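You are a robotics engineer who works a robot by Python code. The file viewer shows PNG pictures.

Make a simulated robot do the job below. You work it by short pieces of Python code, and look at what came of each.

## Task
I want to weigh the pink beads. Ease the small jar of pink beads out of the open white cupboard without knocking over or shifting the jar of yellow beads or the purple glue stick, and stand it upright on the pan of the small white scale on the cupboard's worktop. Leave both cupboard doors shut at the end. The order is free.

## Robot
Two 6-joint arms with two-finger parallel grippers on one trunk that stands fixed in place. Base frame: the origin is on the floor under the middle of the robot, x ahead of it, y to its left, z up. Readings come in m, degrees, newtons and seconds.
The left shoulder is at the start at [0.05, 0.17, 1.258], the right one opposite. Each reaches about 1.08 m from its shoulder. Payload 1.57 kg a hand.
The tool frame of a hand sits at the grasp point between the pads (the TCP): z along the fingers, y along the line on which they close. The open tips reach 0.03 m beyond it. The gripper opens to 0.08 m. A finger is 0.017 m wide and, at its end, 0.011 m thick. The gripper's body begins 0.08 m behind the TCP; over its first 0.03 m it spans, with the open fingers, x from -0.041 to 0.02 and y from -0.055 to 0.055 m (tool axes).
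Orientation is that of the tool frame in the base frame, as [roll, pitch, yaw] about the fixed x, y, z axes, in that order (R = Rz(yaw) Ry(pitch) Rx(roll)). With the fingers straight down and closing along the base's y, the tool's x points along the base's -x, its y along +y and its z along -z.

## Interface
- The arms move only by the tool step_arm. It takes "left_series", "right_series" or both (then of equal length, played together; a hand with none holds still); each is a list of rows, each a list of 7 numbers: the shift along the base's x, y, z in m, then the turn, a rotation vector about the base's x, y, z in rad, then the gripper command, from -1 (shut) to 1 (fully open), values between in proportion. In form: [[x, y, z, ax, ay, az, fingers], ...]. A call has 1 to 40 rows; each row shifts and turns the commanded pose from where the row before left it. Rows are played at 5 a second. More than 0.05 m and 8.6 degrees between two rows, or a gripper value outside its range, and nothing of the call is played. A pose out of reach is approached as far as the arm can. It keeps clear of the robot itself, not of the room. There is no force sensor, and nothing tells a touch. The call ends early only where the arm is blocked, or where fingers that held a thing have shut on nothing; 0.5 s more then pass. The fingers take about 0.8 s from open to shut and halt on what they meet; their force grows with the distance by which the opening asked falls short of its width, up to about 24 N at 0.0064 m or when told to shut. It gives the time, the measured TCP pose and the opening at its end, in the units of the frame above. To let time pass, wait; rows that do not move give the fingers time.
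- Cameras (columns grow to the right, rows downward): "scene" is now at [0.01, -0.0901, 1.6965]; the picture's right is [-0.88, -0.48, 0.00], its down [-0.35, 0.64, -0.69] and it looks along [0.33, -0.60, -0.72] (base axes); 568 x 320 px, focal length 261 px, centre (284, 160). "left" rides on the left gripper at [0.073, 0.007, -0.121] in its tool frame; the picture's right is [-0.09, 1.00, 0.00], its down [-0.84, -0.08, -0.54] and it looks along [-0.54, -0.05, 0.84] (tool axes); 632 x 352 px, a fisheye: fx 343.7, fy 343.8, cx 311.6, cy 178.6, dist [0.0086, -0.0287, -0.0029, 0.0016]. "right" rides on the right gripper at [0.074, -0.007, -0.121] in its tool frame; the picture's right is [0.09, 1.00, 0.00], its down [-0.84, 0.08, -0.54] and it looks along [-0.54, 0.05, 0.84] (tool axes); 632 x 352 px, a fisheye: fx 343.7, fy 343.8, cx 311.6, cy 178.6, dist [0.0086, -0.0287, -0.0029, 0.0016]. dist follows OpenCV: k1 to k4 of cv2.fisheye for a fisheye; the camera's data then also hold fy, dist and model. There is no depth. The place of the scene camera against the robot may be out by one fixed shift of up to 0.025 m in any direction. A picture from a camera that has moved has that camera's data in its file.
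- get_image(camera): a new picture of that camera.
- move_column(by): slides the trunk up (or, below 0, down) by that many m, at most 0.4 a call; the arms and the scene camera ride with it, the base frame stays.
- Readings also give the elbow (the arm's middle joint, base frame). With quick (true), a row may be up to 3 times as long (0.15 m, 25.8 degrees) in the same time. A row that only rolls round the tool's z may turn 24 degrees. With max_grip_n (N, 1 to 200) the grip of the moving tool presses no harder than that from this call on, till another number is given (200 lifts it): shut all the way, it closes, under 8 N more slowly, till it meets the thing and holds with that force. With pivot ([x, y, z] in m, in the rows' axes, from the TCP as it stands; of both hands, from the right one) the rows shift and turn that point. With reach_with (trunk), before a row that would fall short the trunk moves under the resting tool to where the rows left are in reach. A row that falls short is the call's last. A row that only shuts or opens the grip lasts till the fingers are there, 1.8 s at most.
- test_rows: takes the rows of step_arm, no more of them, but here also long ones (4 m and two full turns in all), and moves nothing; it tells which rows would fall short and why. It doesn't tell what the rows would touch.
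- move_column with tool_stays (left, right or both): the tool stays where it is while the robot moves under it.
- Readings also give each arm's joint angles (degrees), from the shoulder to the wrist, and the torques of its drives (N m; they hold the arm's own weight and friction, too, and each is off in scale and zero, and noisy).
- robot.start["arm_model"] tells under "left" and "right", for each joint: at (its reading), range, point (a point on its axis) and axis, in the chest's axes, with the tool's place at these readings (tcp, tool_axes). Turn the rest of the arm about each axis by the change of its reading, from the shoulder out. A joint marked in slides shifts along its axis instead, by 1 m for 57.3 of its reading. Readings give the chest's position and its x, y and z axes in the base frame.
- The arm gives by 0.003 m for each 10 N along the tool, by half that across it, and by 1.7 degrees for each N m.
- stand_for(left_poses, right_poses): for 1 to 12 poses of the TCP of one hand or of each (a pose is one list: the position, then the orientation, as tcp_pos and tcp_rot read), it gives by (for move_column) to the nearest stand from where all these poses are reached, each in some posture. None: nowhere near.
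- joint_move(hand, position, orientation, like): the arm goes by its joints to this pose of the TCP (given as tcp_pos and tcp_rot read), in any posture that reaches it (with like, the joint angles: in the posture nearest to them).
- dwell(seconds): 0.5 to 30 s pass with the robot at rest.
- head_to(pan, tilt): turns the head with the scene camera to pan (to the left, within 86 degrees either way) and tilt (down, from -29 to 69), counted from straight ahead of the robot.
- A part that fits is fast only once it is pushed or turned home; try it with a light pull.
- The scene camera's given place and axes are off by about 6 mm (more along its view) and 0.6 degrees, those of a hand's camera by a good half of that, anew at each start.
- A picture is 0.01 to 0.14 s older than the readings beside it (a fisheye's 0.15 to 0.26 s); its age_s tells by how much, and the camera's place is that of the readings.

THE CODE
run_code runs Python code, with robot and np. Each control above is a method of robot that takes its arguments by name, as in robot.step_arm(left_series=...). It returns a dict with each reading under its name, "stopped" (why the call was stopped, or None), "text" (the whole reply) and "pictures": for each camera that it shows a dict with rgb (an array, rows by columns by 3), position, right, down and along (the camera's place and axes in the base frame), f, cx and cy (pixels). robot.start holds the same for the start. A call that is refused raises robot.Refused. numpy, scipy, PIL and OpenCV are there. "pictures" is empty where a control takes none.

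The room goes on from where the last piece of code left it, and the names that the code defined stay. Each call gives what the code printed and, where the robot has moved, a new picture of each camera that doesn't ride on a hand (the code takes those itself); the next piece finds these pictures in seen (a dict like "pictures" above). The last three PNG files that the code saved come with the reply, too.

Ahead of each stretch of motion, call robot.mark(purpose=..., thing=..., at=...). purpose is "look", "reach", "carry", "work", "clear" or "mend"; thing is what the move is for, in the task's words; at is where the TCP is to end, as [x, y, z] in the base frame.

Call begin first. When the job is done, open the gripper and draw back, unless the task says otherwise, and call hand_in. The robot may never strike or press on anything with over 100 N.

Request:
begin()

```text
The code runs in /workdir/runs/start0.
t: 0.0
left_tcp_pos: [0.5103, 0.1689, 1.0361]
left_tcp_rot: [-179.9, -0.1, 179.9]
left_opening: 0.08
left_joint angles: [0.0, 0.0, 1.7, 1.7, 0.0, -90.0, 0.0]
left_joint torques: [0.08, -0.08, -0.23, -0.09, 0.01, -0.01, 0.0]
left_elbow: [0.4085, 0.1728, 1.2598]
right_tcp_pos: [0.3881, -0.5698, 1.0365]
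right_tcp_rot: [179.9, 0.1, -179.9]
right_opening: 0.0802
right_joint angles: [49.9, 0.0, 3.5, 3.5, 0.1, -89.9, -50.0]
right_joint torques: [-0.15, 0.0, -0.18, 0.09, -0.02, -0.02, -0.03]
right_elbow: [0.3238, -0.4927, 1.2554]
trunk travel left (down, up): [-0.763, 0.207]
chest position: [0.0019, -0.0008, 1.2576]
chest axes: [[1.0, 0.0002, -0.0008], [-0.0002, 1.0, 0.0006], [0.0008, -0.0006, 1.0]]
head pan, tilt: [-61.4, 46.4]
at 0 s; pictures: scene
```

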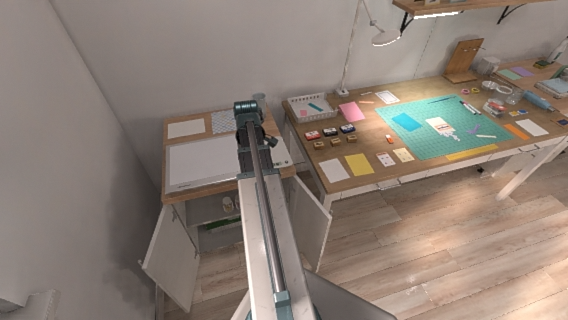

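```python
from PIL import Image
import json
print({k:(v if k!='pictures' else None) for k,v in robot.start.items() if k not in('text',)})
def save(p,name,scale=1,crop=None):
    im=Image.fromarray(p['rgb'])
    if crop: im=im.crop(crop)
    im=im.resize((int(im.width*scale),int(im.height*scale)),Image.LANCZOS); im.save(name)
P={}
for c in ['scene','left','right']:
    r=robot.get_image(camera=c); P[c]=r['pictures'][c]
    print(c,{k:v for k,v in P[c].items() if k!='rgb'})
save(P['scene'],'s.png',5,(120,70,350,320)); save(P['left'],'l.png',2); save(P['right'],'r.png',2)
```

```text
{'stopped': None, 't': 0.0, 'left_tcp_pos': [0.5103, 0.1689, 1.0361], 'left_tcp_rot': [-179.9, -0.1, 179.9], 'left_opening': 0.08, 'left_joint angles': [0.0, 0.0, 1.7, 1.7, 0.0, -90.0, 0.0], 'left_joint torques': [0.08, -0.08, -0.23, -0.09, 0.01, -0.01, 0.0], 'left_elbow': [0.4085, 0.1728, 1.2598], 'right_tcp_pos': [0.3881, -0.5698, 1.0365], 'right_tcp_rot': [179.9, 0.1, -179.9], 'right_opening': 0.0802, 'right_joint angles': [49.9, 0.0, 3.5, 3.5, 0.1, -89.9, -50.0], 'right_joint torques': [-0.15, 0.0, -0.18, 0.09, -0.02, -0.02, -0.03], 'right_elbow': [0.3238, -0.4927, 1.2554], 'trunk travel left (down, up)': [-0.763, 0.207], 'chest position': [0.0019, -0.0008, 1.2576], 'chest axes': [[1.0, 0.0002, -0.0008], [-0.0002, 1.0, 0.0006], [0.0008, -0.0006, 1.0]], 'head pan, tilt': [-61.4, 46.4], 'pictures': None, 'arm_model': {'left': {'at': [0.0, 0.0, 1.68, 1.68, 0.0, -90.0, 0.0], 'range': [[-107.0, 107.0], [0.0, 0.0], [0.0, 14.0], [0.0, 14.0], [-164.0, 164.0], [-115.0, 115.0], [-172.0, 172.0]], 'point': [[0.0491, 0.1707, -0.1093], [0.049, 0.1708, 0.0007], [0.3583, 0.1708, 0.0009], [0.4076, 0.1708, 0.0009], [0.4076, 0.1708, 0.0009], [0.5076, 0.1708, 0.001], [0.5077, 0.1707, -0.064]], 'axis': [[-0.0008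, 0.0006, 1.0], [0.0, 0.0, 0.0], [1.0, 0.0, 0.0008], [1.0, 0.0, 0.0008], [-1.0, 0.0, -0.0008], [0.0, -1.0, 0.0006], [-0.0008, 0.0006, 1.0]], 'slides': [False, False, True, True, False, False, False], 'tcp': [0.5078, 0.1706, -0.219], 'tool_axes': [[-1.0, 0.0, -0.0008], [0.0, 1.0, -0.0006], [0.0008, -0.0006, -1.0]]}, 'right': {'at': [49.93, 0.01, 3.49, 3.49, 0.07, -89.9, -49.98], 'range': [[-107.0, 107.0], [0.0, 0.0], [0.0, 14.0], [0.0, 14.0], [-164.0, 164.0], [-115.0, 115.0], [-172.0, 172.0]], 'point': [[0.0491, -0.1693, -0.1091], [0.049, -0.1692, 0.0009], [0.2685, -0.4302, 0.0012], [0.3206, -0.4921, 0.0013], [0.3206, -0.4921, 0.0013], [0.385, -0.5686, 0.0014], [0.3852, -0.5687, -0.0636]], 'axis': [[0.0008, -0.0006, -1.0], [0.0, 0.0, 0.0], [0.6438, -0.7652, 0.001], [0.6438, -0.7652, 0.001], [0.6438, -0.7652, 0.001], [-0.7652, -0.6438, -0.0014], [0.0029, -0.0012, -1.0]], 'slides': [False, False, True, True, False, False, False], 'tcp': [0.3856, -0.5689, -0.2186], 'tool_axes': [[-1.0, -0.001, -0.0029], [-0.001, 1.0, -0.0012], [0.0029, -0.0012, -1.0]]}}}
scene {'position': array([ 0.01  , -0.0901,  1.6965]), 'right': array([-8.776e-01, -4.795e-01,  4.000e-04]), 'down': array([-0.3477,  0.6359, -0.689 ]), 'along': array([ 0.3301, -0.6048, -0.7247]), 'f': 260.6, 'cx': 284.0, 'cy': 160.0, 'age_s': 0.031}
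left {'position': array([0.4364, 0.1767, 1.1563]), 'right': array([9.110e-02, 9.959e-01, 4.000e-04]), 'down': array([ 0.8371, -0.0768,  0.5417]), 'along': array([ 0.5395, -0.049 , -0.8406]), 'f': 343.7, 'cx': 311.6, 'cy': 178.6, 'fy': 343.8, 'dist': array([ 0.0086, -0.0287, -0.0029,  0.0016]), 'model': 'fisheye', 'age_s': 0.216}
right {'position': array([ 0.3126, -0.578 ,  1.1556]), 'right': array([-9.360e-02,  9.956e-01, -1.000e-04]), 'down': array([0.8358, 0.0787, 0.5434]), 'along': array([ 0.541 ,  0.0508, -0.8395]), 'f': 343.7, 'cx': 311.6, 'cy': 178.6, 'fy': 343.8, 'dist': array([ 0.0086, -0.0287, -0.0029,  0.0016]), 'model': 'fisheye', 'age_s': 0.229}
at 0 s; pictures: s.png, l.png, r.png
```

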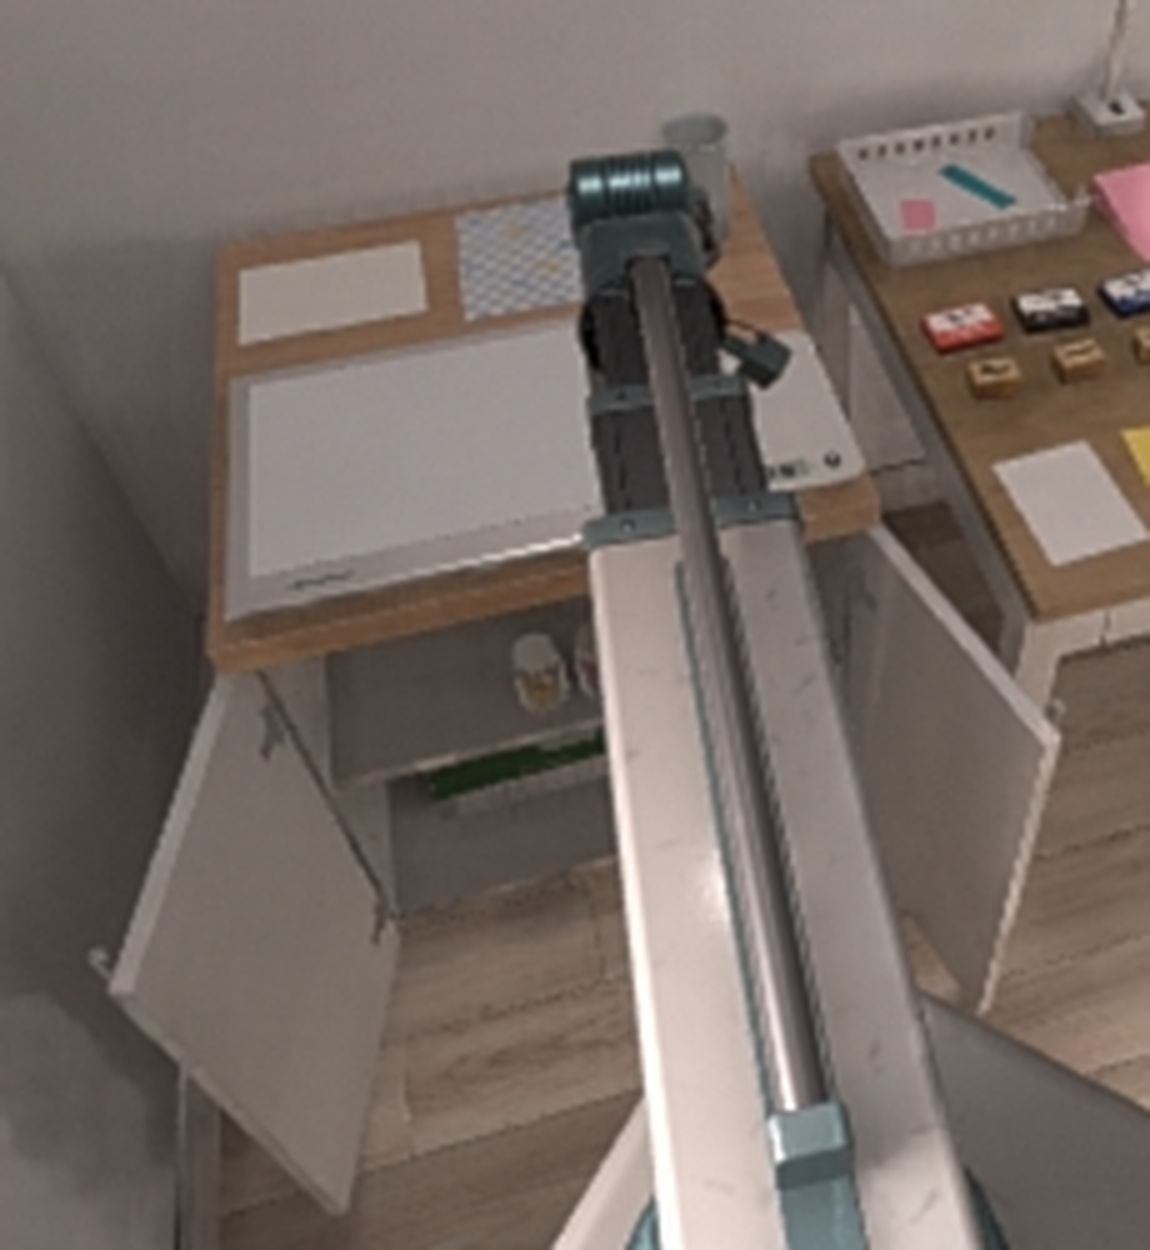

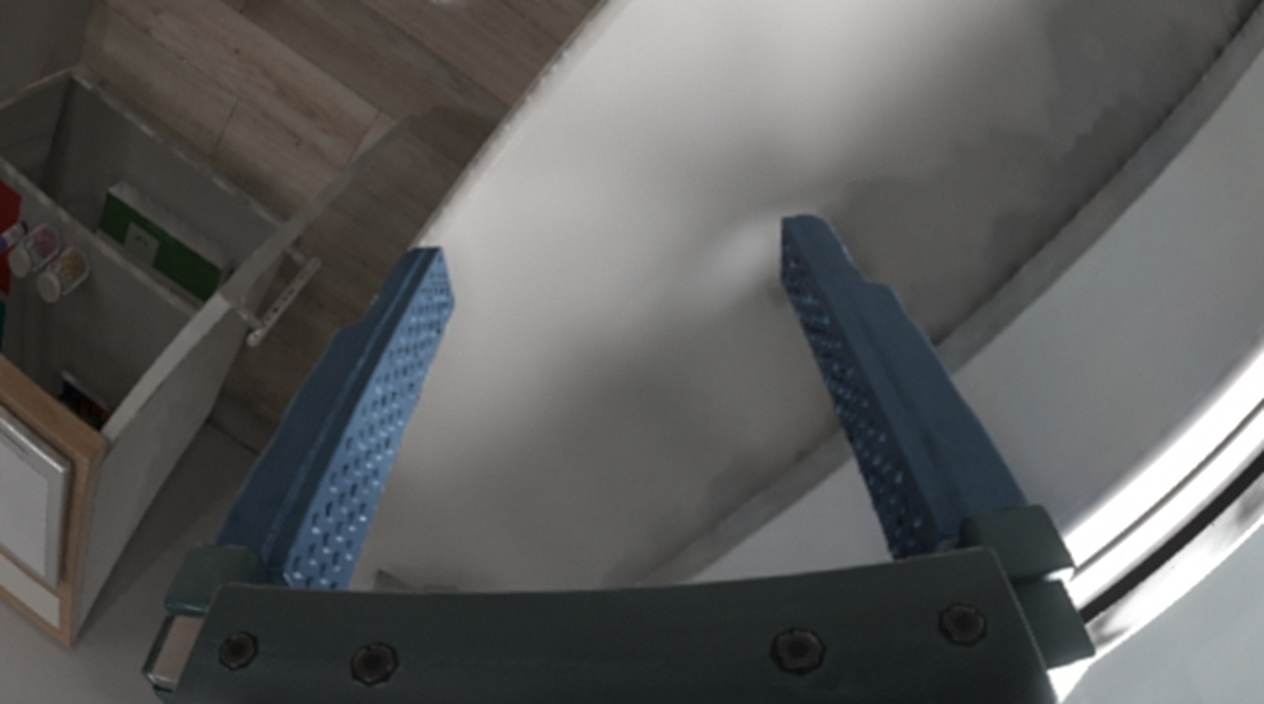

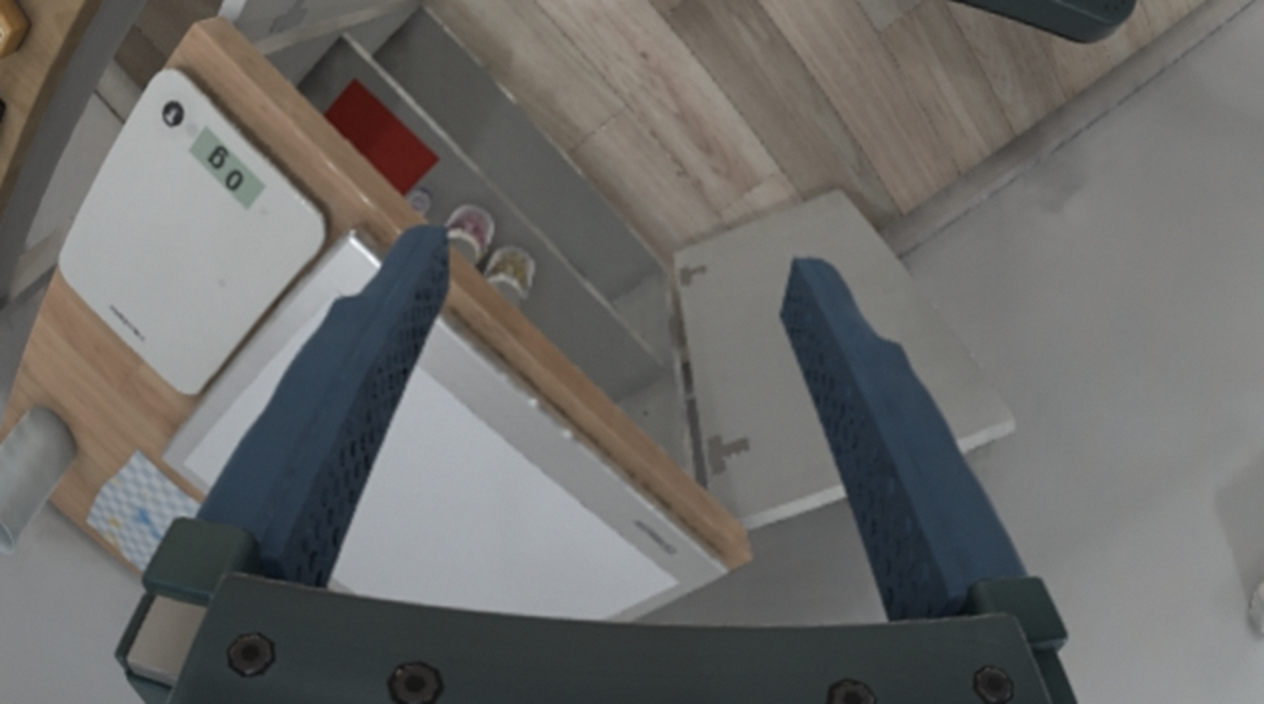

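```python
import cv2
from scipy.spatial.transform import Rotation as Rot
from PIL import ImageDraw
def ray(p,u,v):
    if p.get('model')=='fisheye':
        K=np.array([[p['f'],0,p['cx']],[0,p['fy'],p['cy']],[0,0,1]])
        x=(u-p['cx'])/p['f']; y=(v-p['cy'])/p['fy']; td=np.hypot(x,y); th=td; k=p['dist']
        for _ in range(30):
            th=td/(1+k[0]*th**2+k[1]*th**4+k[2]*th**6+k[3]*th**8)
        s=np.sin(th)/max(td,1e-9); d=np.array([x*s,y*s,np.cos(th)])
    else:
        d=np.array([(u-p['cx'])/p['f'],(v-p['cy'])/p['f'],1]); d/=np.linalg.norm(d)
    return np.array(p['position']), d[0]*np.array(p['right'])+d[1]*np.array(p['down'])+d[2]*np.array(p['along'])
def proj(p,X):
    X=np.array(X,float)-p['position']; d=np.array([X@p['right'],X@p['down'],X@p['along']])
    if p.get('model')=='fisheye':
        r=np.hypot(d[0],d[1]); th=np.arctan2(r,d[2]); k=p['dist']; td=th*(1+k[0]*th**2+k[1]*th**4+k[2]*th**6+k[3]*th**8)
        return np.array([p['cx']+p['f']*td*d[0]/r,p['cy']+p['fy']*td*d[1]/r])
    return np.array([p['cx']+p['f']*d[0]/d[2],p['cy']+p['f']*d[1]/d[2]])
def tri(obs):
    A=np.zeros((3,3));b=np.zeros(3)
    for p,u,v in obs:
        o,d=ray(p,u,v); M=np.eye(3)-np.outer(d,d); A+=M;b+=M@o
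    X=np.linalg.solve(A,b)
    return X.round(4),[ (proj(p,X)-[u,v]).round(1).tolist() for p,u,v in obs]
def onz(p,u,v,z):
    o,d=ray(p,u,v); return o+d*(z-o[2])/d[2]
def zoom(p,name,crop,scale,step=10,gain=1.0,pts=None):
    a=np.clip(p['rgb'].astype(float)*gain,0,255).astype(np.uint8)
    im=Image.fromarray(a).crop(crop); im=im.resize((im.width*scale,im.height*scale),Image.BICUBIC)
    d=ImageDraw.Draw(im)
    for x in range(-(-crop[0]//step)*step,crop[2],step):
        X=(x-crop[0]+.5)*scale; d.line([X,0,X,6],fill='yellow'); d.text((X+2,6),str(x),fill='yellow')
        for y in range(-(-crop[1]//step)*step,crop[3],step):
            Y=(y-crop[1]+.5)*scale; d.ellipse([X-1,Y-1,X+1,Y+1],fill='cyan')
    for y in range(-(-crop[1]//step)*step,crop[3],step):
        Y=(y-crop[1]+.5)*scale; d.line([0,Y,6,Y],fill='yellow'); d.text((8,Y-5),str(y),fill='yellow')
    if pts is not None:
        for X in pts:
            u,v=proj(p,X); U=(u-crop[0]+.5)*scale; V=(v-crop[1]+.5)*scale; d.ellipse([U-2,V-2,U+2,V+2],fill='red')
    im.save(name)
P0=dict(P)
zoom(P['scene'],'s.png',(130,170,260,320),8,gain=1.5)
zoom(P['left'],'l.png',(0,20,180,340),4,20,gain=1.8)
zoom(P['right'],'r.png',(140,0,400,200),5,20,gain=1.4)
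```

```text
at 0 s; pictures: s.png, l.png, r.png
```

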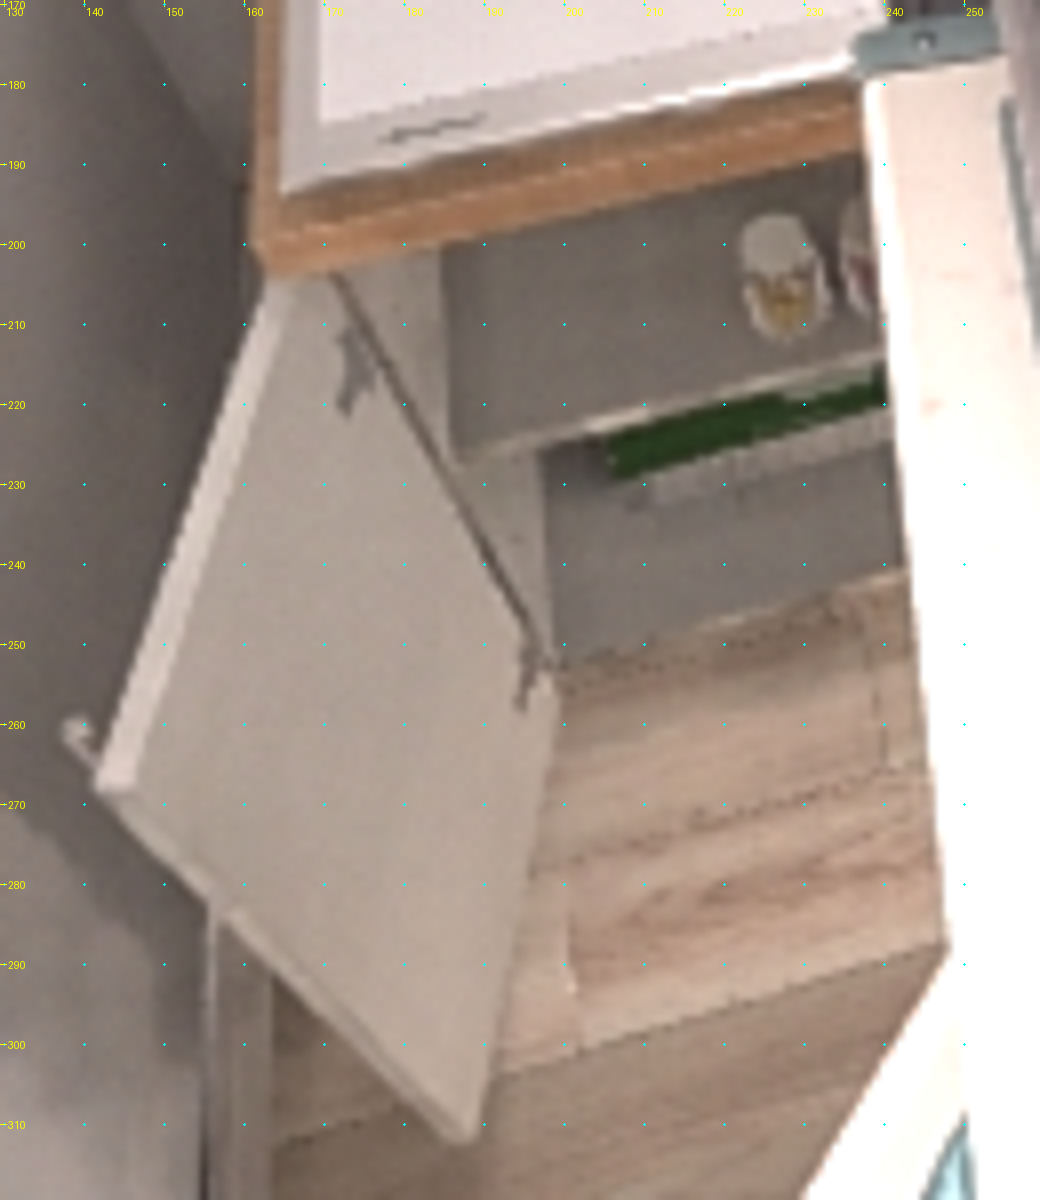

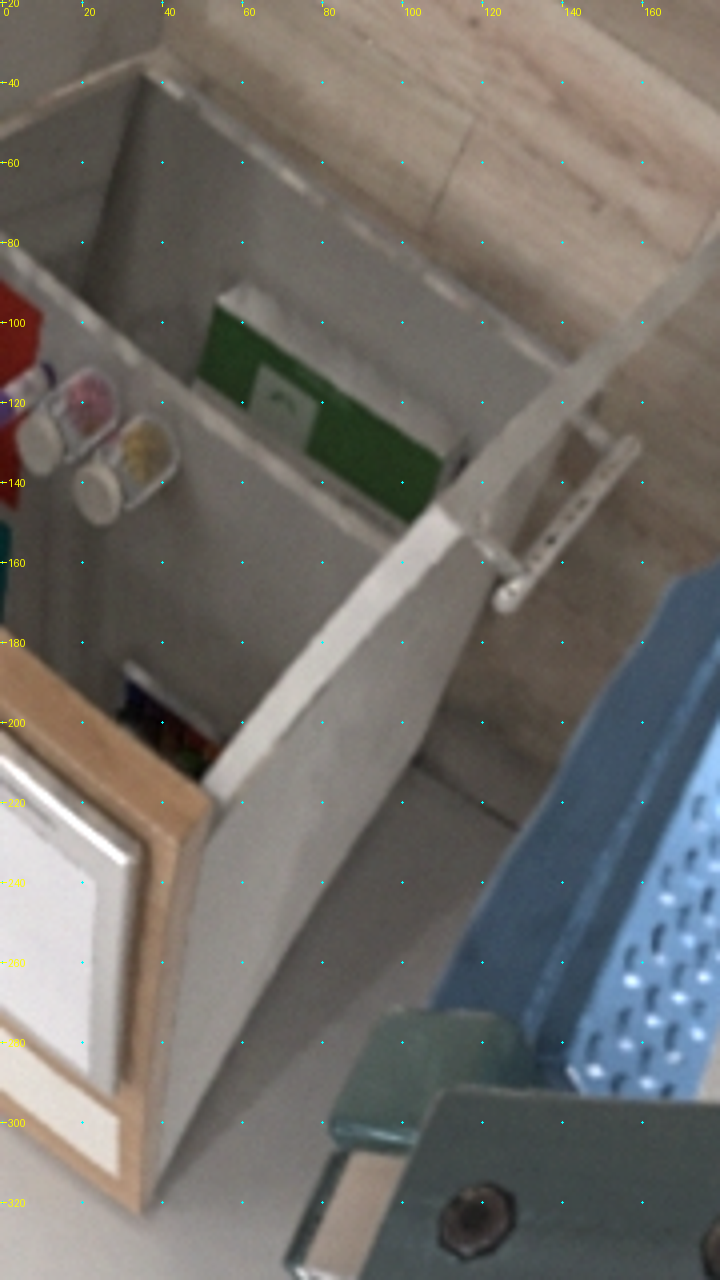

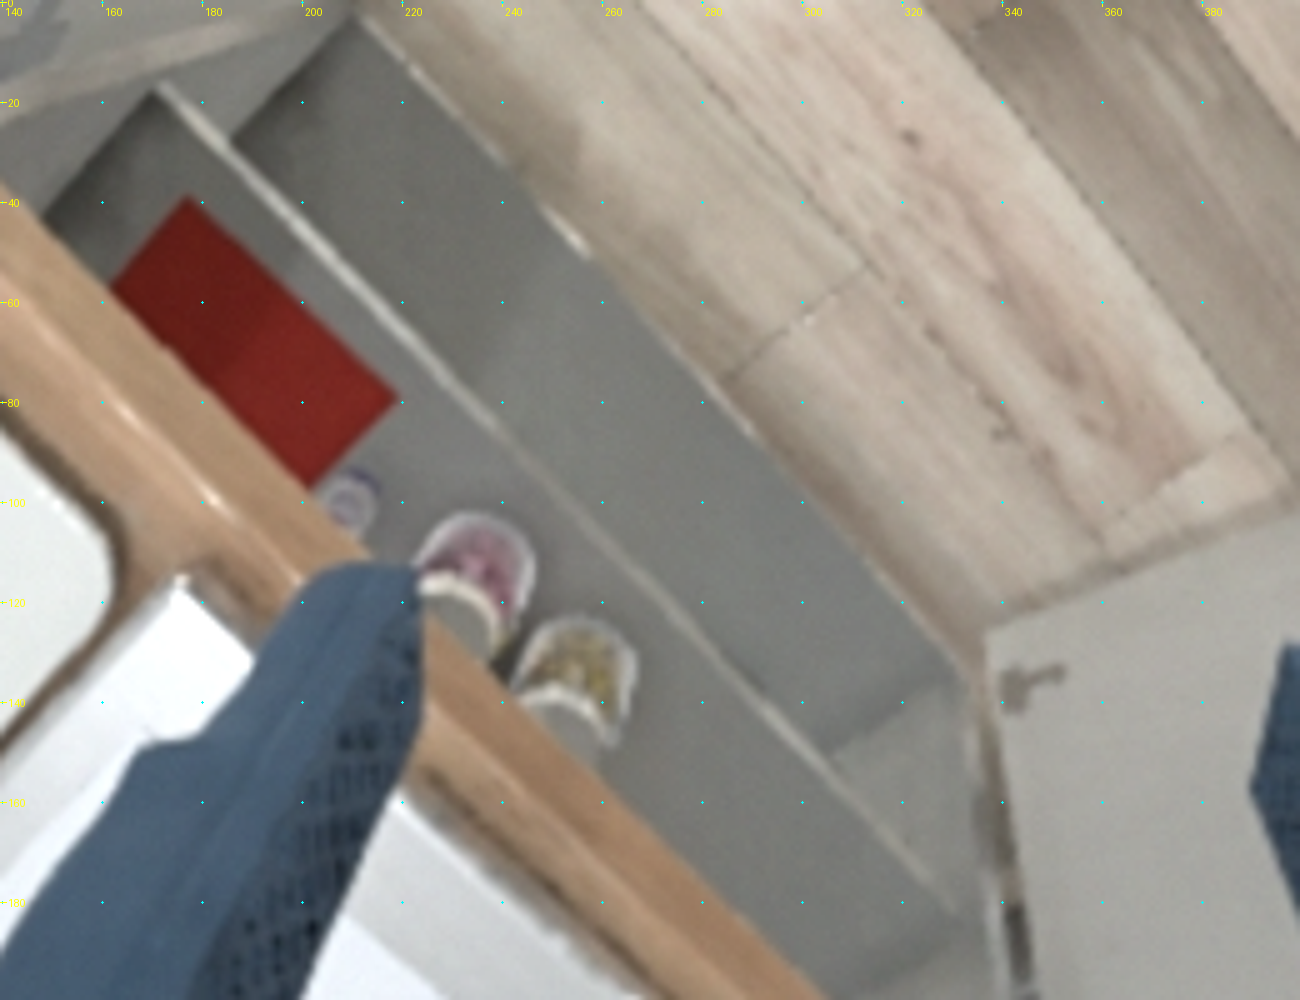

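```python
zoom(P['scene'],'s.png',(240,85,350,285),6,gain=1.3)
zoom(P['right'],'r2.png',(0,0,200,290),4,20,gain=1.2)
zoom(P['right'],'r.png',(300,80,540,320),5,20,gain=1.3)
```

```text
at 0 s; pictures: s.png, r2.png, r.png
```

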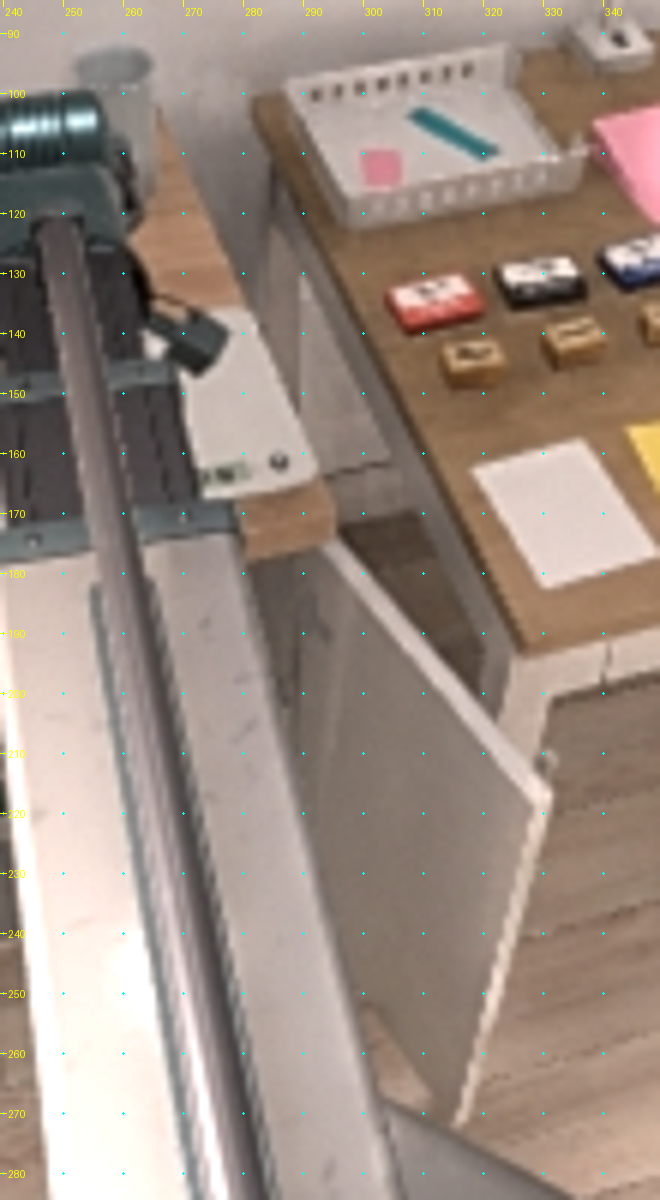

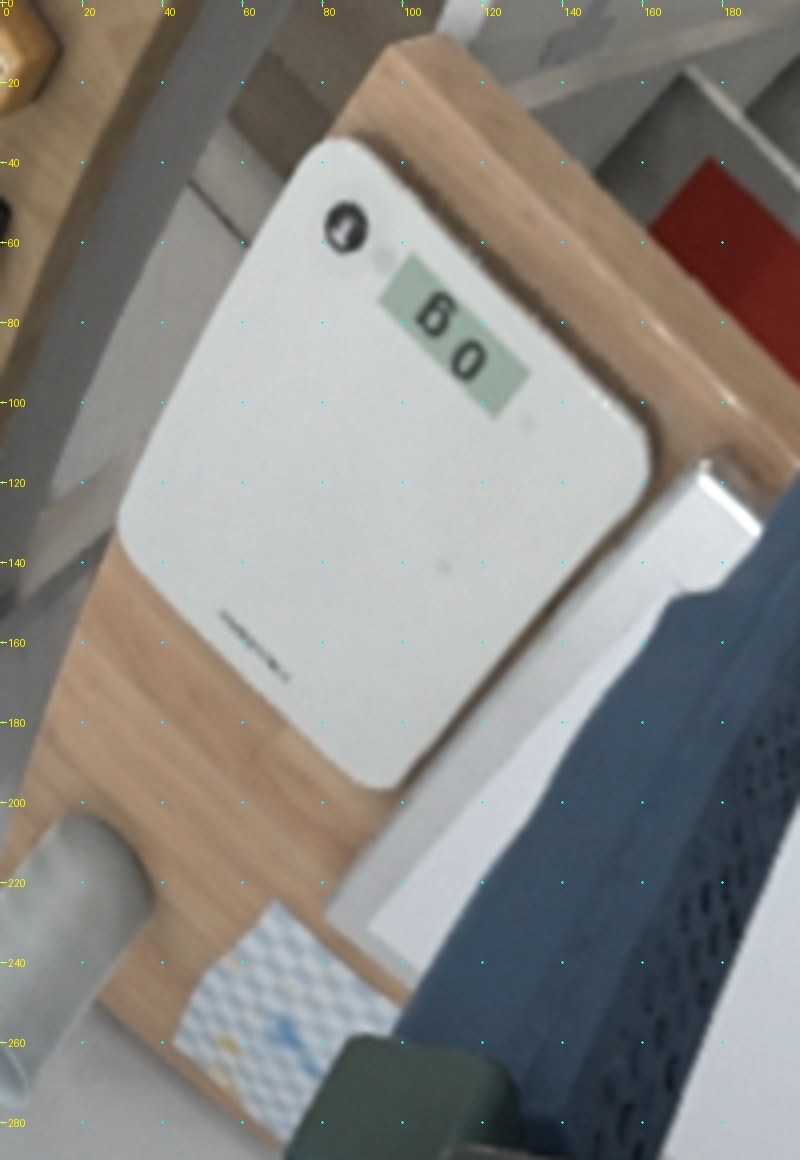

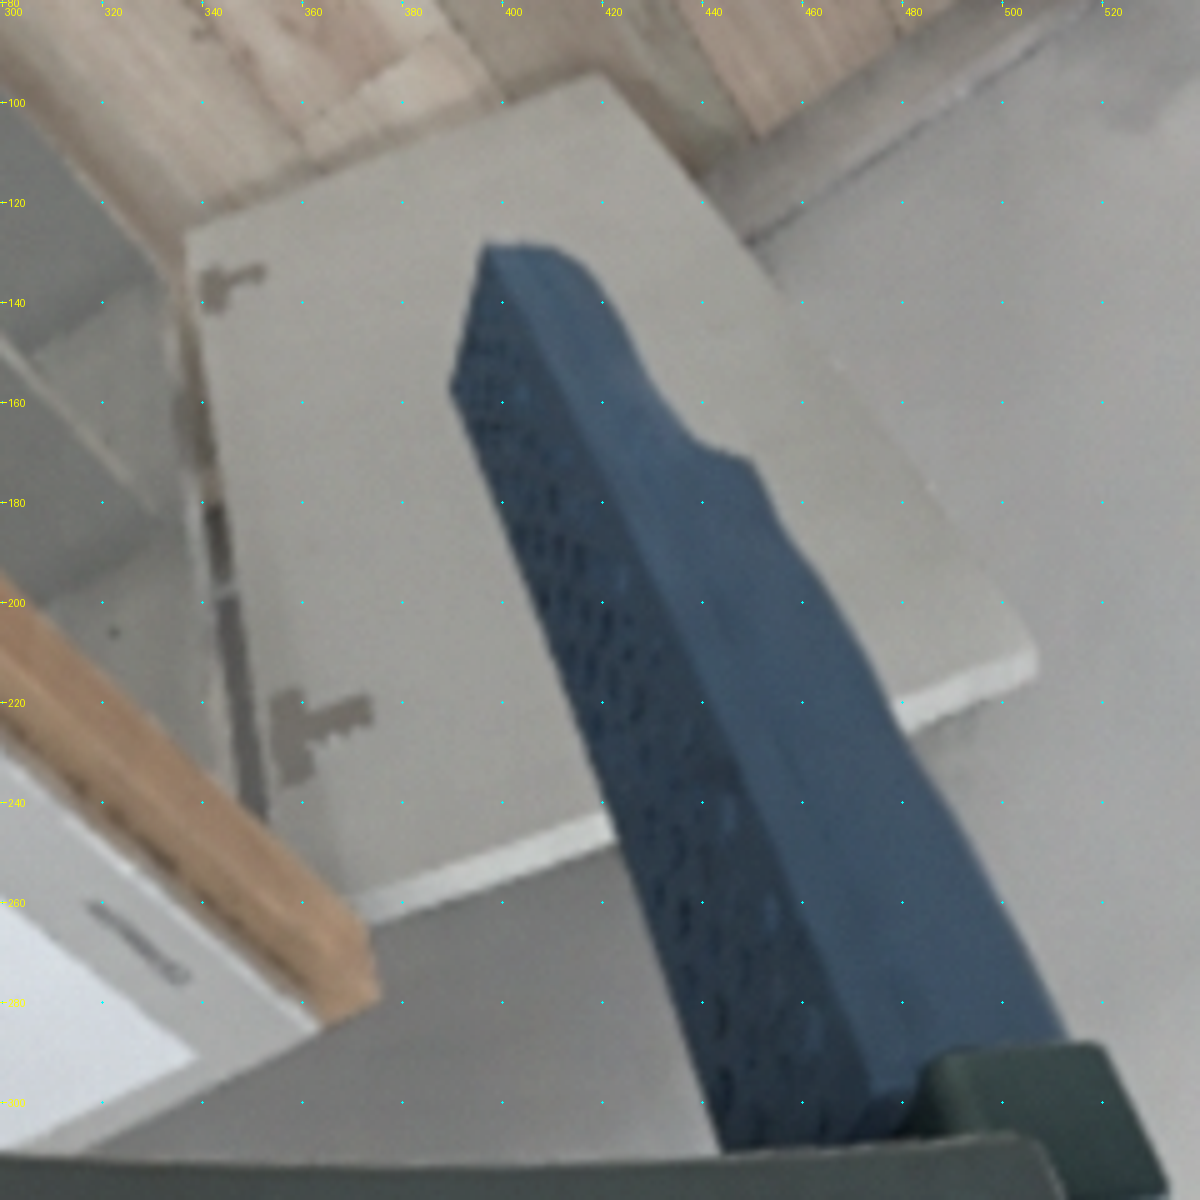

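```python
S,L,R=P0['scene'],P0['left'],P0['right']
F={
'top FL':[(S,161,199.7),(L,43.5,230),(R,375.5,279)],
'top FL under':[(S,163.5,204.3),(L,52.5,220.5),(R,373,264)],
'top FR':[(S,295.5,169),(R,96.5,11.5)],
'Ldoor top tip in':[(S,146,268.3),(L,109,145.5),(R,506,208.5)],
'Ldoor top tip out':[(S,141.5,268),(L,115,149.5),(R,507,215)],
'Ldoor bot tip in':[(S,189,312),(R,418,93.5)],
'Ldoor bot hinge in':[(S,199,255),(R,337,126)],
'shelf L':[(S,186.5,227),(R,330,182)],
'pad FL':[(S,164.5,193.3),(L,33.5,233),(R,364,285)],
'pad inner FL':[(S,169.5,184.7),(L,23,239),(R,339,290.5)],
'yellow lid':[(S,226,199.5),(L,23,143.5)],
'yellow beads':[(S,227.3,207.3),(L,36,132),(R,255,134)],
'pink beads':[(L,22,119.5),(R,235,112)],
'red corner':[(L,10,98),(R,219,79)],
'glue base':[(L,11,113),(R,210,97)],
'button':[(S,286,161.3),(R,86,56.3)],
'floor R in':[(L,35.5,37),(R,211,3)],
}
for k,v in F.items():
    print(k,*tri(v))
    if len(v)==3: print('    LR',*tri(v[1:]))
```

```text
top FL [ 0.7823 -0.4138  0.7519] [[3.0, 0.8], [1.6, 4.1], [1.6, 1.6]]
    LR [ 0.7765 -0.4175  0.7496] [[-0.1, 1.2], [0.2, -1.4]]
top FL under [ 0.7847 -0.4136  0.7142] [[2.9, 0.9], [1.5, 3.2], [1.3, 2.5]]
    LR [ 0.779  -0.4169  0.7117] [[-0.0, 0.5], [0.1, -0.5]]
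top FR [ 0.34   -0.8082  0.8119] [[0.5, -0.6], [2.8, 0.3]]
Ldoor top tip in [ 0.6367 -0.178   0.7066] [[2.5, 0.5], [1.3, 3.8], [1.3, 1.1]]
    LR [ 0.6331 -0.181   0.7041] [[-0.1, 1.4], [0.3, -1.2]]
Ldoor top tip out [ 0.6489 -0.1699  0.708 ] [[2.8, 1.1], [1.0, 6.1], [1.4, 0.3]]
    LR [ 0.6445 -0.1725  0.7048] [[-0.2, 3.0], [0.6, -2.6]]
Ldoor bot tip in [ 0.6484 -0.1781  0.0615] [[1.7, 0.6], [0.4, 2.9]]
Ldoor bot hinge in [ 0.792  -0.4454  0.1021] [[2.3, 1.1], [0.5, 4.8]]
shelf L [ 0.8438 -0.4772  0.3579] [[1.2, 1.0], [-0.3, 3.2]]
pad FL [ 0.7806 -0.4384  0.7672] [[2.8, 1.2], [1.2, 4.9], [1.2, 1.1]]
    LR [ 0.7744 -0.4409  0.7646] [[-0.2, 1.9], [0.3, -2.2]]
pad inner FL [ 0.7908 -0.4818  0.7746] [[2.9, 1.0], [1.4, 4.3], [1.5, 1.6]]
    LR [ 0.7845 -0.4849  0.7723] [[-0.2, 1.4], [0.2, -1.7]]
yellow lid [ 0.6721 -0.6579  0.5129] [[1.2, 1.7], [-0.6, 4.0]]
yellow beads [ 0.6755 -0.6707  0.4282] [[3.2, 0.5], [0.5, 3.4], [3.2, 2.6]]
    LR [ 0.6704 -0.6793  0.4193] [[-0.0, 1.0], [0.2, -1.2]]
pink beads [ 0.6184 -0.7282  0.4175] [[0.0, 0.7], [0.2, -0.9]]
red corner [ 0.5414 -0.7681  0.407 ] [[0.0, 1.1], [0.3, -1.5]]
glue base [ 0.5887 -0.7916  0.4049] [[0.0, 0.7], [0.1, -1.0]]
button [ 0.3819 -0.7957  0.8543] [[0.6, -0.8], [3.9, 0.2]]
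floor R in [ 0.3859 -0.8742  0.1014] [[0.1, 1.7], [0.4, -2.1]]
at 0 s; pictures: none, as the robot has not moved
```

```python
from scipy.optimize import least_squares
def adj(p,dt,dr):
    q=dict(p); Rm=Rot.from_rotvec(dr).as_matrix()
    q['position']=p['position']+dt
    for k in('right','down','along'): q[k]=Rm@p[k]
    return q
keys=[k for k in F if k not in('Ldoor top tip out',)]
X0=np.array([tri(F[k])[0] for k in keys])
def cams(x): return {id(S):adj(S,x[0:3],x[3:6]),id(L):adj(L,x[6:9],x[9:12]),id(R):adj(R,x[12:15],x[15:18])}
def res(x):
    C=cams(x); X=x[18:].reshape(-1,3); r=[]
    for k,Xk in zip(keys,X):
        for p,u,v in F[k]: r+=list((proj(C[id(p)],Xk)-[u,v])/0.7)
    r+=list(x[0:3]/0.015)+list(x[3:6]/0.007)+list(x[6:9]/0.003)+list(x[9:12]/0.004)+list(x[12:15]/0.003)+list(x[15:18]/0.004)
    r.append((X[keys.index('top FL'),2]-X[keys.index('top FR'),2])/0.001)
    r.append((X[keys.index('Ldoor bot tip in'),2]-X[keys.index('Ldoor bot hinge in'),2])/0.001)
    r+=list((X[keys.index('Ldoor bot tip in'),:2]-X[keys.index('Ldoor top tip in'),:2])/0.001)
    r.append((X[keys.index('shelf L'),2]-X[keys.index('red corner'),2])/0.005)
    return np.array(r)
sol=least_squares(res,np.r_[np.zeros(18),X0.ravel()]); print(sol.cost,sol.x[:18].round(4))
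for k,X in zip(keys,sol.x[18:].reshape(-1,3)): print(k,X.round(3))
C=cams(sol.x); S1,L1,R1=C[id(S)],C[id(L)],C[id(R)]
print('Rdoor tip',onz(S1,328,218,0.706),onz(S1,331.5,217,0.706),'hinge',onz(S1,293,175,0.706),onz(S1,296.5,175,.706))
print('wall base',onz(R1,452,107,0),onz(R1,590,10,0),onz(S1,163,300,0),onz(L1,295,5,0))
print('desk corner',onz(S1,328,190,0.75),onz(S1,282,101,0.75))
print(robot.test_rows(right_series=[[0,0,-0.02,0,0,0,1]]*10)['text'])
```

```text
18.659848143734525 [-0.0032 -0.0015  0.0027  0.0014  0.0107 -0.0077  0.0007 -0.0002  0.0011
  0.0021 -0.004   0.0026 -0.0006  0.0003 -0.0012  0.0009  0.0001  0.0008]
top FL [ 0.779 -0.416  0.749]
top FL under [ 0.781 -0.416  0.711]
top FR [ 0.344 -0.854  0.749]
Ldoor top tip in [ 0.634 -0.18   0.703]
Ldoor bot tip in [ 0.634 -0.18   0.069]
Ldoor bot hinge in [ 0.79  -0.446  0.069]
shelf L [ 0.808 -0.479  0.394]
pad FL [ 0.777 -0.44   0.764]
pad inner FL [ 0.787 -0.484  0.772]
yellow lid [ 0.676 -0.678  0.488]
yellow beads [ 0.674 -0.678  0.416]
pink beads [ 0.622 -0.728  0.415]
red corner [ 0.546 -0.77   0.4  ]
glue base [ 0.592 -0.791  0.402]
button [ 0.401 -0.865  0.766]
floor R in [ 0.39  -0.875  0.096]
Rdoor tip [ 0.10946586 -0.70542429  0.706     ] [ 0.09790757 -0.71731736  0.706     ] hinge [ 0.35212689 -0.84901796  0.706     ] [ 0.33687741 -0.85735057  0.706     ]
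wall base [ 0.68695767 -0.01080215  0.        ] [0.12701107 0.55485218 0.        ] [ 0.83818937 -0.1582322   0.        ] [0.51478092 0.1189873  0.        ]
desk corner [ 0.15815862 -0.81262015  0.75      ] [ 0.67416176 -1.32716526  0.75      ]
right hand would fall short: row 1, 2, 3, 4, 5, 6, 7, 8, 9, 10 (row 1: the arm can't take that pose from this posture; short by 0.02 m and 0.0 degrees; the last pose is in reach with the trunk moved by -0.2 m; with reach_with the robot looks for a place from which the rows are in reach)
at 0 s; pictures: scene
```

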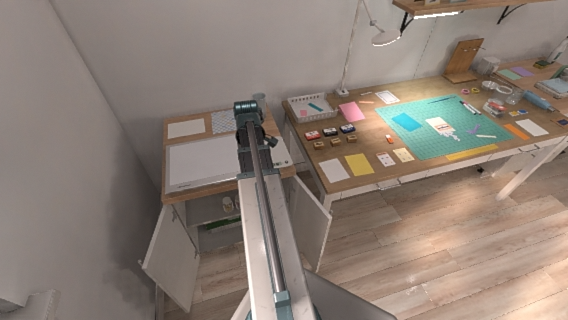

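```python
A=np.array([1,-1,0])/2**.5; B=np.array([1,1,0])/2**.5
def ab(X): X=np.array(X); return np.array([X@A,X@B,X[2]]).round(4)
def xyz(a,b,z): return a*A+b*B+np.array([0,0,z])
st=robot.start
Rt=Rot.from_euler('xyz',st['right_tcp_rot'],degrees=True).as_matrix(); pt=np.array(st['right_tcp_pos'])
for u,v in [(396.5,128),(389.5,157),(473,298),(444,308)]:
    o,d=ray(R,u,v); o=Rt.T@(o-pt); d=Rt.T@d; print('inner',(o+d*(0.04-o[1])/d[1]).round(4))
for u,v in [(396.5,128),(410,129),(419,135),(430,156),(440,168),(450,172),(456,184),(481,225),(513,287)]:
    o,d=ray(R,u,v); o=Rt.T@(o-pt); d=Rt.T@d; print('outer',(o+d*(0.0085-o[0])/d[0]).round(4))
print('scale',[ab(onz(R1,u,v,0.766)) for u,v in [(83,28),(167,112),(95,203),(25,132),(63,161),(102,63),(132,92),(124,104),(94,74)]])
print('glass',ab(onz(R1,20,222,0.75)))
print('sill',tri([(S1,55,291),(R1,625,305)]))
for z in (0.85,0.9,0.95): print(z,[ab(onz(L1,u,v,z)) for u,v in [(298,3),(212,112),(190,285)]],ab(onz(S1,55,291,z)))
print('shelf edge',[ab(onz(R1,u,v,0.396)) for u,v in [(170,17),(240,88),(329,182)]])
print('handle L top',ab(tri([(S1,138.8,261),(L1,126,170)])[0]),tri([(S1,138.8,261),(L1,126,170)])[1])
save(S,'s.png',2)
```

```text
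inner [0.0109 0.04   0.0334]
inner [-0.0061  0.04    0.0341]
inner [ 0.0108  0.04   -0.0698]
inner [-0.005   0.04   -0.0611]
outer [0.0085 0.0418 0.039 ]
outer [0.0085 0.0494 0.0397]
outer [0.0085 0.0526 0.0333]
outer [0.0085 0.0517 0.0113]
outer [0.0085 0.0533 0.0011]
outer [ 0.0085  0.0572 -0.0015]
outer [ 0.0085  0.0566 -0.0108]
outer [ 0.0085  0.0573 -0.0364]
outer [ 0.0085  0.0572 -0.065 ]
scale [array([ 0.868 , -0.3564,  0.766 ]), array([ 0.8668, -0.1898,  0.766 ]), array([ 1.0951, -0.185 ,  0.766 ]), array([ 1.0911, -0.3613,  0.766 ]), array([ 1.072 , -0.2713,  0.766 ]), array([ 0.8838, -0.302 ,  0.766 ]), array([ 0.8823, -0.2431,  0.766 ]), array([ 0.9048, -0.2415,  0.766 ]), array([ 0.9051, -0.3026,  0.766 ])]
glass [ 1.3532 -0.3022  0.75  ]
sill (array([ 0.6391, -0.003 ,  0.9601]), [[-1.2, -1.4], [0.7, -2.6]])
0.85 [array([0.2067, 0.4385, 0.85  ]), array([0.3398, 0.4377, 0.85  ]), array([0.5943, 0.5451, 0.85  ])] [0.5058 0.5213 0.85  ]
0.9 [array([0.203 , 0.4378, 0.9   ]), array([0.3145, 0.437 , 0.9   ]), array([0.5276, 0.527 , 0.9   ])] [0.4801 0.4871 0.9   ]
0.95 [array([0.1994, 0.437 , 0.95  ]), array([0.2892, 0.4364, 0.95  ]), array([0.4609, 0.5089, 0.95  ])] [0.4544 0.4529 0.95  ]
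shelf edge [array([ 0.911 , -0.3454,  0.396 ]), array([ 0.9099, -0.1079,  0.396 ]), array([0.9127, 0.2285, 0.396 ])]
handle L top [0.6314 0.3628 0.6675] [[-0.2, -0.2], [0.0, -0.7]]
at 0 s; pictures: s.png
```

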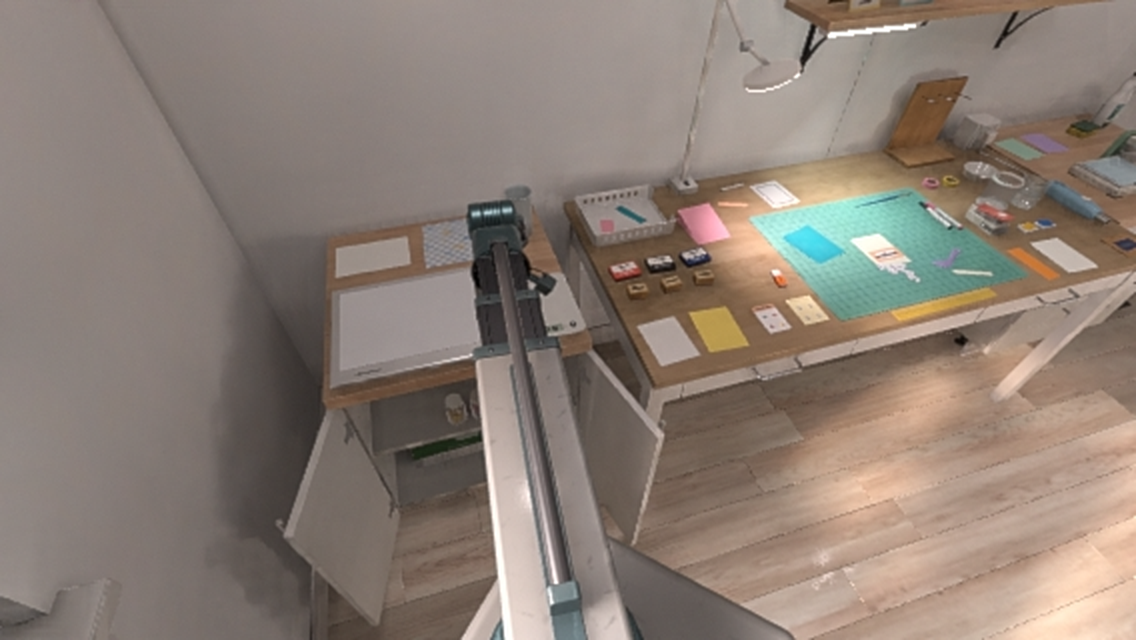

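```python
from scipy.spatial.transform import Slerp
SH={'left':np.array([0.051,0.170,0]),'right':np.array([0.051,-0.170,0])}
def toolR(az,pitch):
    # az: degrees from cupboard's inward axis (left +), pitch: degrees down; camera underneath
    h=np.cos(np.radians(az))*A+np.sin(np.radians(az))*B; p=np.radians(pitch)
    z=h*np.cos(p)+np.array([0,0,-np.sin(p)]); y=np.cross([0,0,1],h); x=np.cross(y,z)
    return Rot.from_matrix(np.c_[x,y,z])
last=robot.start
def pose(h,r=None):
    r=r or last
    return np.array(r[h+'_tcp_pos']),Rot.from_euler('xyz',r[h+'_tcp_rot'],degrees=True)
def wrist(h):
    p,Rr=pose(h); return p-0.22*Rr.apply([0,0,1])
def ease(n):
    t=np.arange(1,n+1)/n; return t*t*(3-2*t)
def to_rows(h,poses,g):
    p,Rr=pose(h); rows=[]; g=np.broadcast_to(g,(len(poses),))
    for (q,Q),gi in zip(poses,g):
        rows.append([*map(float,q-p),*map(float,(Q*Rr.inv()).as_rotvec()),float(gi)]); p,Rr=q,Q
    return rows
def polar_path(h,w1,R1_,n):
    w0=wrist(h); R0=pose(h)[1]; d0=(w0-SH[h])[:2]; d1=(np.array(w1)-SH[h])[:2]
    r0,r1=np.hypot(*d0),np.hypot(*d1); f0,f1=np.arctan2(d0[1],d0[0]),np.arctan2(d1[1],d1[0])
    sl=Slerp([0,1],Rot.concatenate([R0,R1_])); out=[]
    for s in ease(n):
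        r=r0+(r1-r0)*s; f=f0+(f1-f0)*s; Q=sl(min(s,1))
        out.append((SH[h]+[r*np.cos(f),r*np.sin(f),w0[2]]+0.22*Q.apply([0,0,1]),Q))
    return out
def gcmd(w): return w/0.04-1
def show(r):
    global last; last=r
    print('stopped',r['stopped'],'t',r['t'],'chest',r['chest position'])
    for h in('left','right'): print(h,'tcp ab',ab(r[h+'_tcp_pos']),r[h+'_tcp_rot'],'open',r[h+'_opening'],'q',r[h+'_joint angles'],'tau',r[h+'_joint torques'])
def pics():
    return {c:robot.get_image(camera=c)['pictures'][c] for c in('scene','left','right')}
pl=polar_path('left',xyz(0.325,0.25,0),toolR(-20,40),14)
pr=polar_path('right',xyz(0.60,-0.079,0),toolR(0.5,35),14)
rl,rr=to_rows('left',pl,1),to_rows('right',pr,1)
for (a,_),(b,_) in zip(pl,pr): print(ab(a),ab(b))
print(np.degrees(max(np.linalg.norm(r[3:6]) for r in rl+rr)))
print(robot.test_rows(left_series=rl,right_series=rr)['text'])
```

```text
[0.2465 0.4778 1.0361] [ 0.6792 -0.1264  1.0365]
[0.2607 0.4706 1.0364] [ 0.6843 -0.1209  1.0368]
[0.282  0.4587 1.0374] [ 0.6924 -0.113   1.038 ]
[0.3086 0.4419 1.0397] [ 0.7028 -0.1038  1.0407]
[0.3381 0.4202 1.0439] [ 0.7148 -0.0946  1.0455]
[0.3683 0.3938 1.0501] [ 0.7276 -0.0863  1.0527]
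[0.397  0.3636 1.0583] [ 0.7403 -0.0798  1.0623]
[0.4226 0.3308 1.0682] [ 0.7519 -0.0754  1.0739]
[0.4437 0.2972 1.079 ] [ 0.7616 -0.0732  1.0867]
[0.4599 0.2649 1.0897] [ 0.7692 -0.073   1.0996]
[0.4712 0.2361 1.0995] [ 0.7746 -0.074   1.1116]
[0.4783 0.2131 1.1075] [ 0.7779 -0.0755  1.1214]
[0.4822 0.1978 1.1128] [ 0.7797 -0.0769  1.1279]
[0.4834 0.1924 1.1147] [ 0.7802 -0.0774  1.1303]
8.538921967218757
every row is in reach
at 0 s; pictures: scene
```

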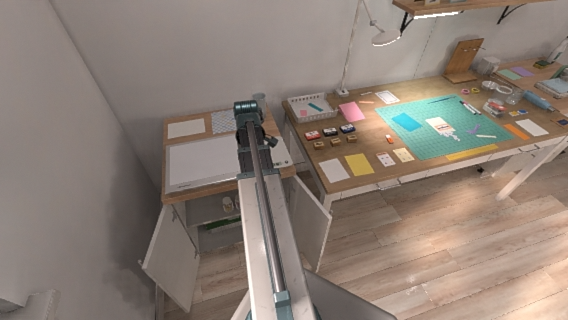

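```python
robot.mark(purpose='reach',thing='small jar of pink beads',at=[float(x) for x in xyz(0.78,-0.077,0.46)])
show(robot.step_arm(left_series=rl,right_series=rr))
P1=pics()
save(P1['left'],'l.png',2); save(P1['right'],'r.png',2); save(P1['scene'],'s.png',4,(100,70,370,320))
```

```text
stopped None t 4.0 chest [0.0018, -0.001, 1.2575]
left tcp ab [0.4819 0.193  1.1155] [-179.8, 50.2, 115.1] open 0.08 q [-31.8, 0.0, 0.5, 0.5, 33.3, -50.0, -45.5] tau [-0.24, -0.08, -0.14, 0.15, 0.28, 0.48, 0.03]
right tcp ab [ 0.7777 -0.078   1.13  ] [180.0, 55.1, 135.6] open 0.0802 q [44.3, 0.0, 1.2, 1.2, -0.2, -34.9, 0.2] tau [-0.48, -0.01, -0.21, -0.25, -0.08, 0.83, 0.03]
at 4 s; pictures: scene, l.png, r.png, s.png
```

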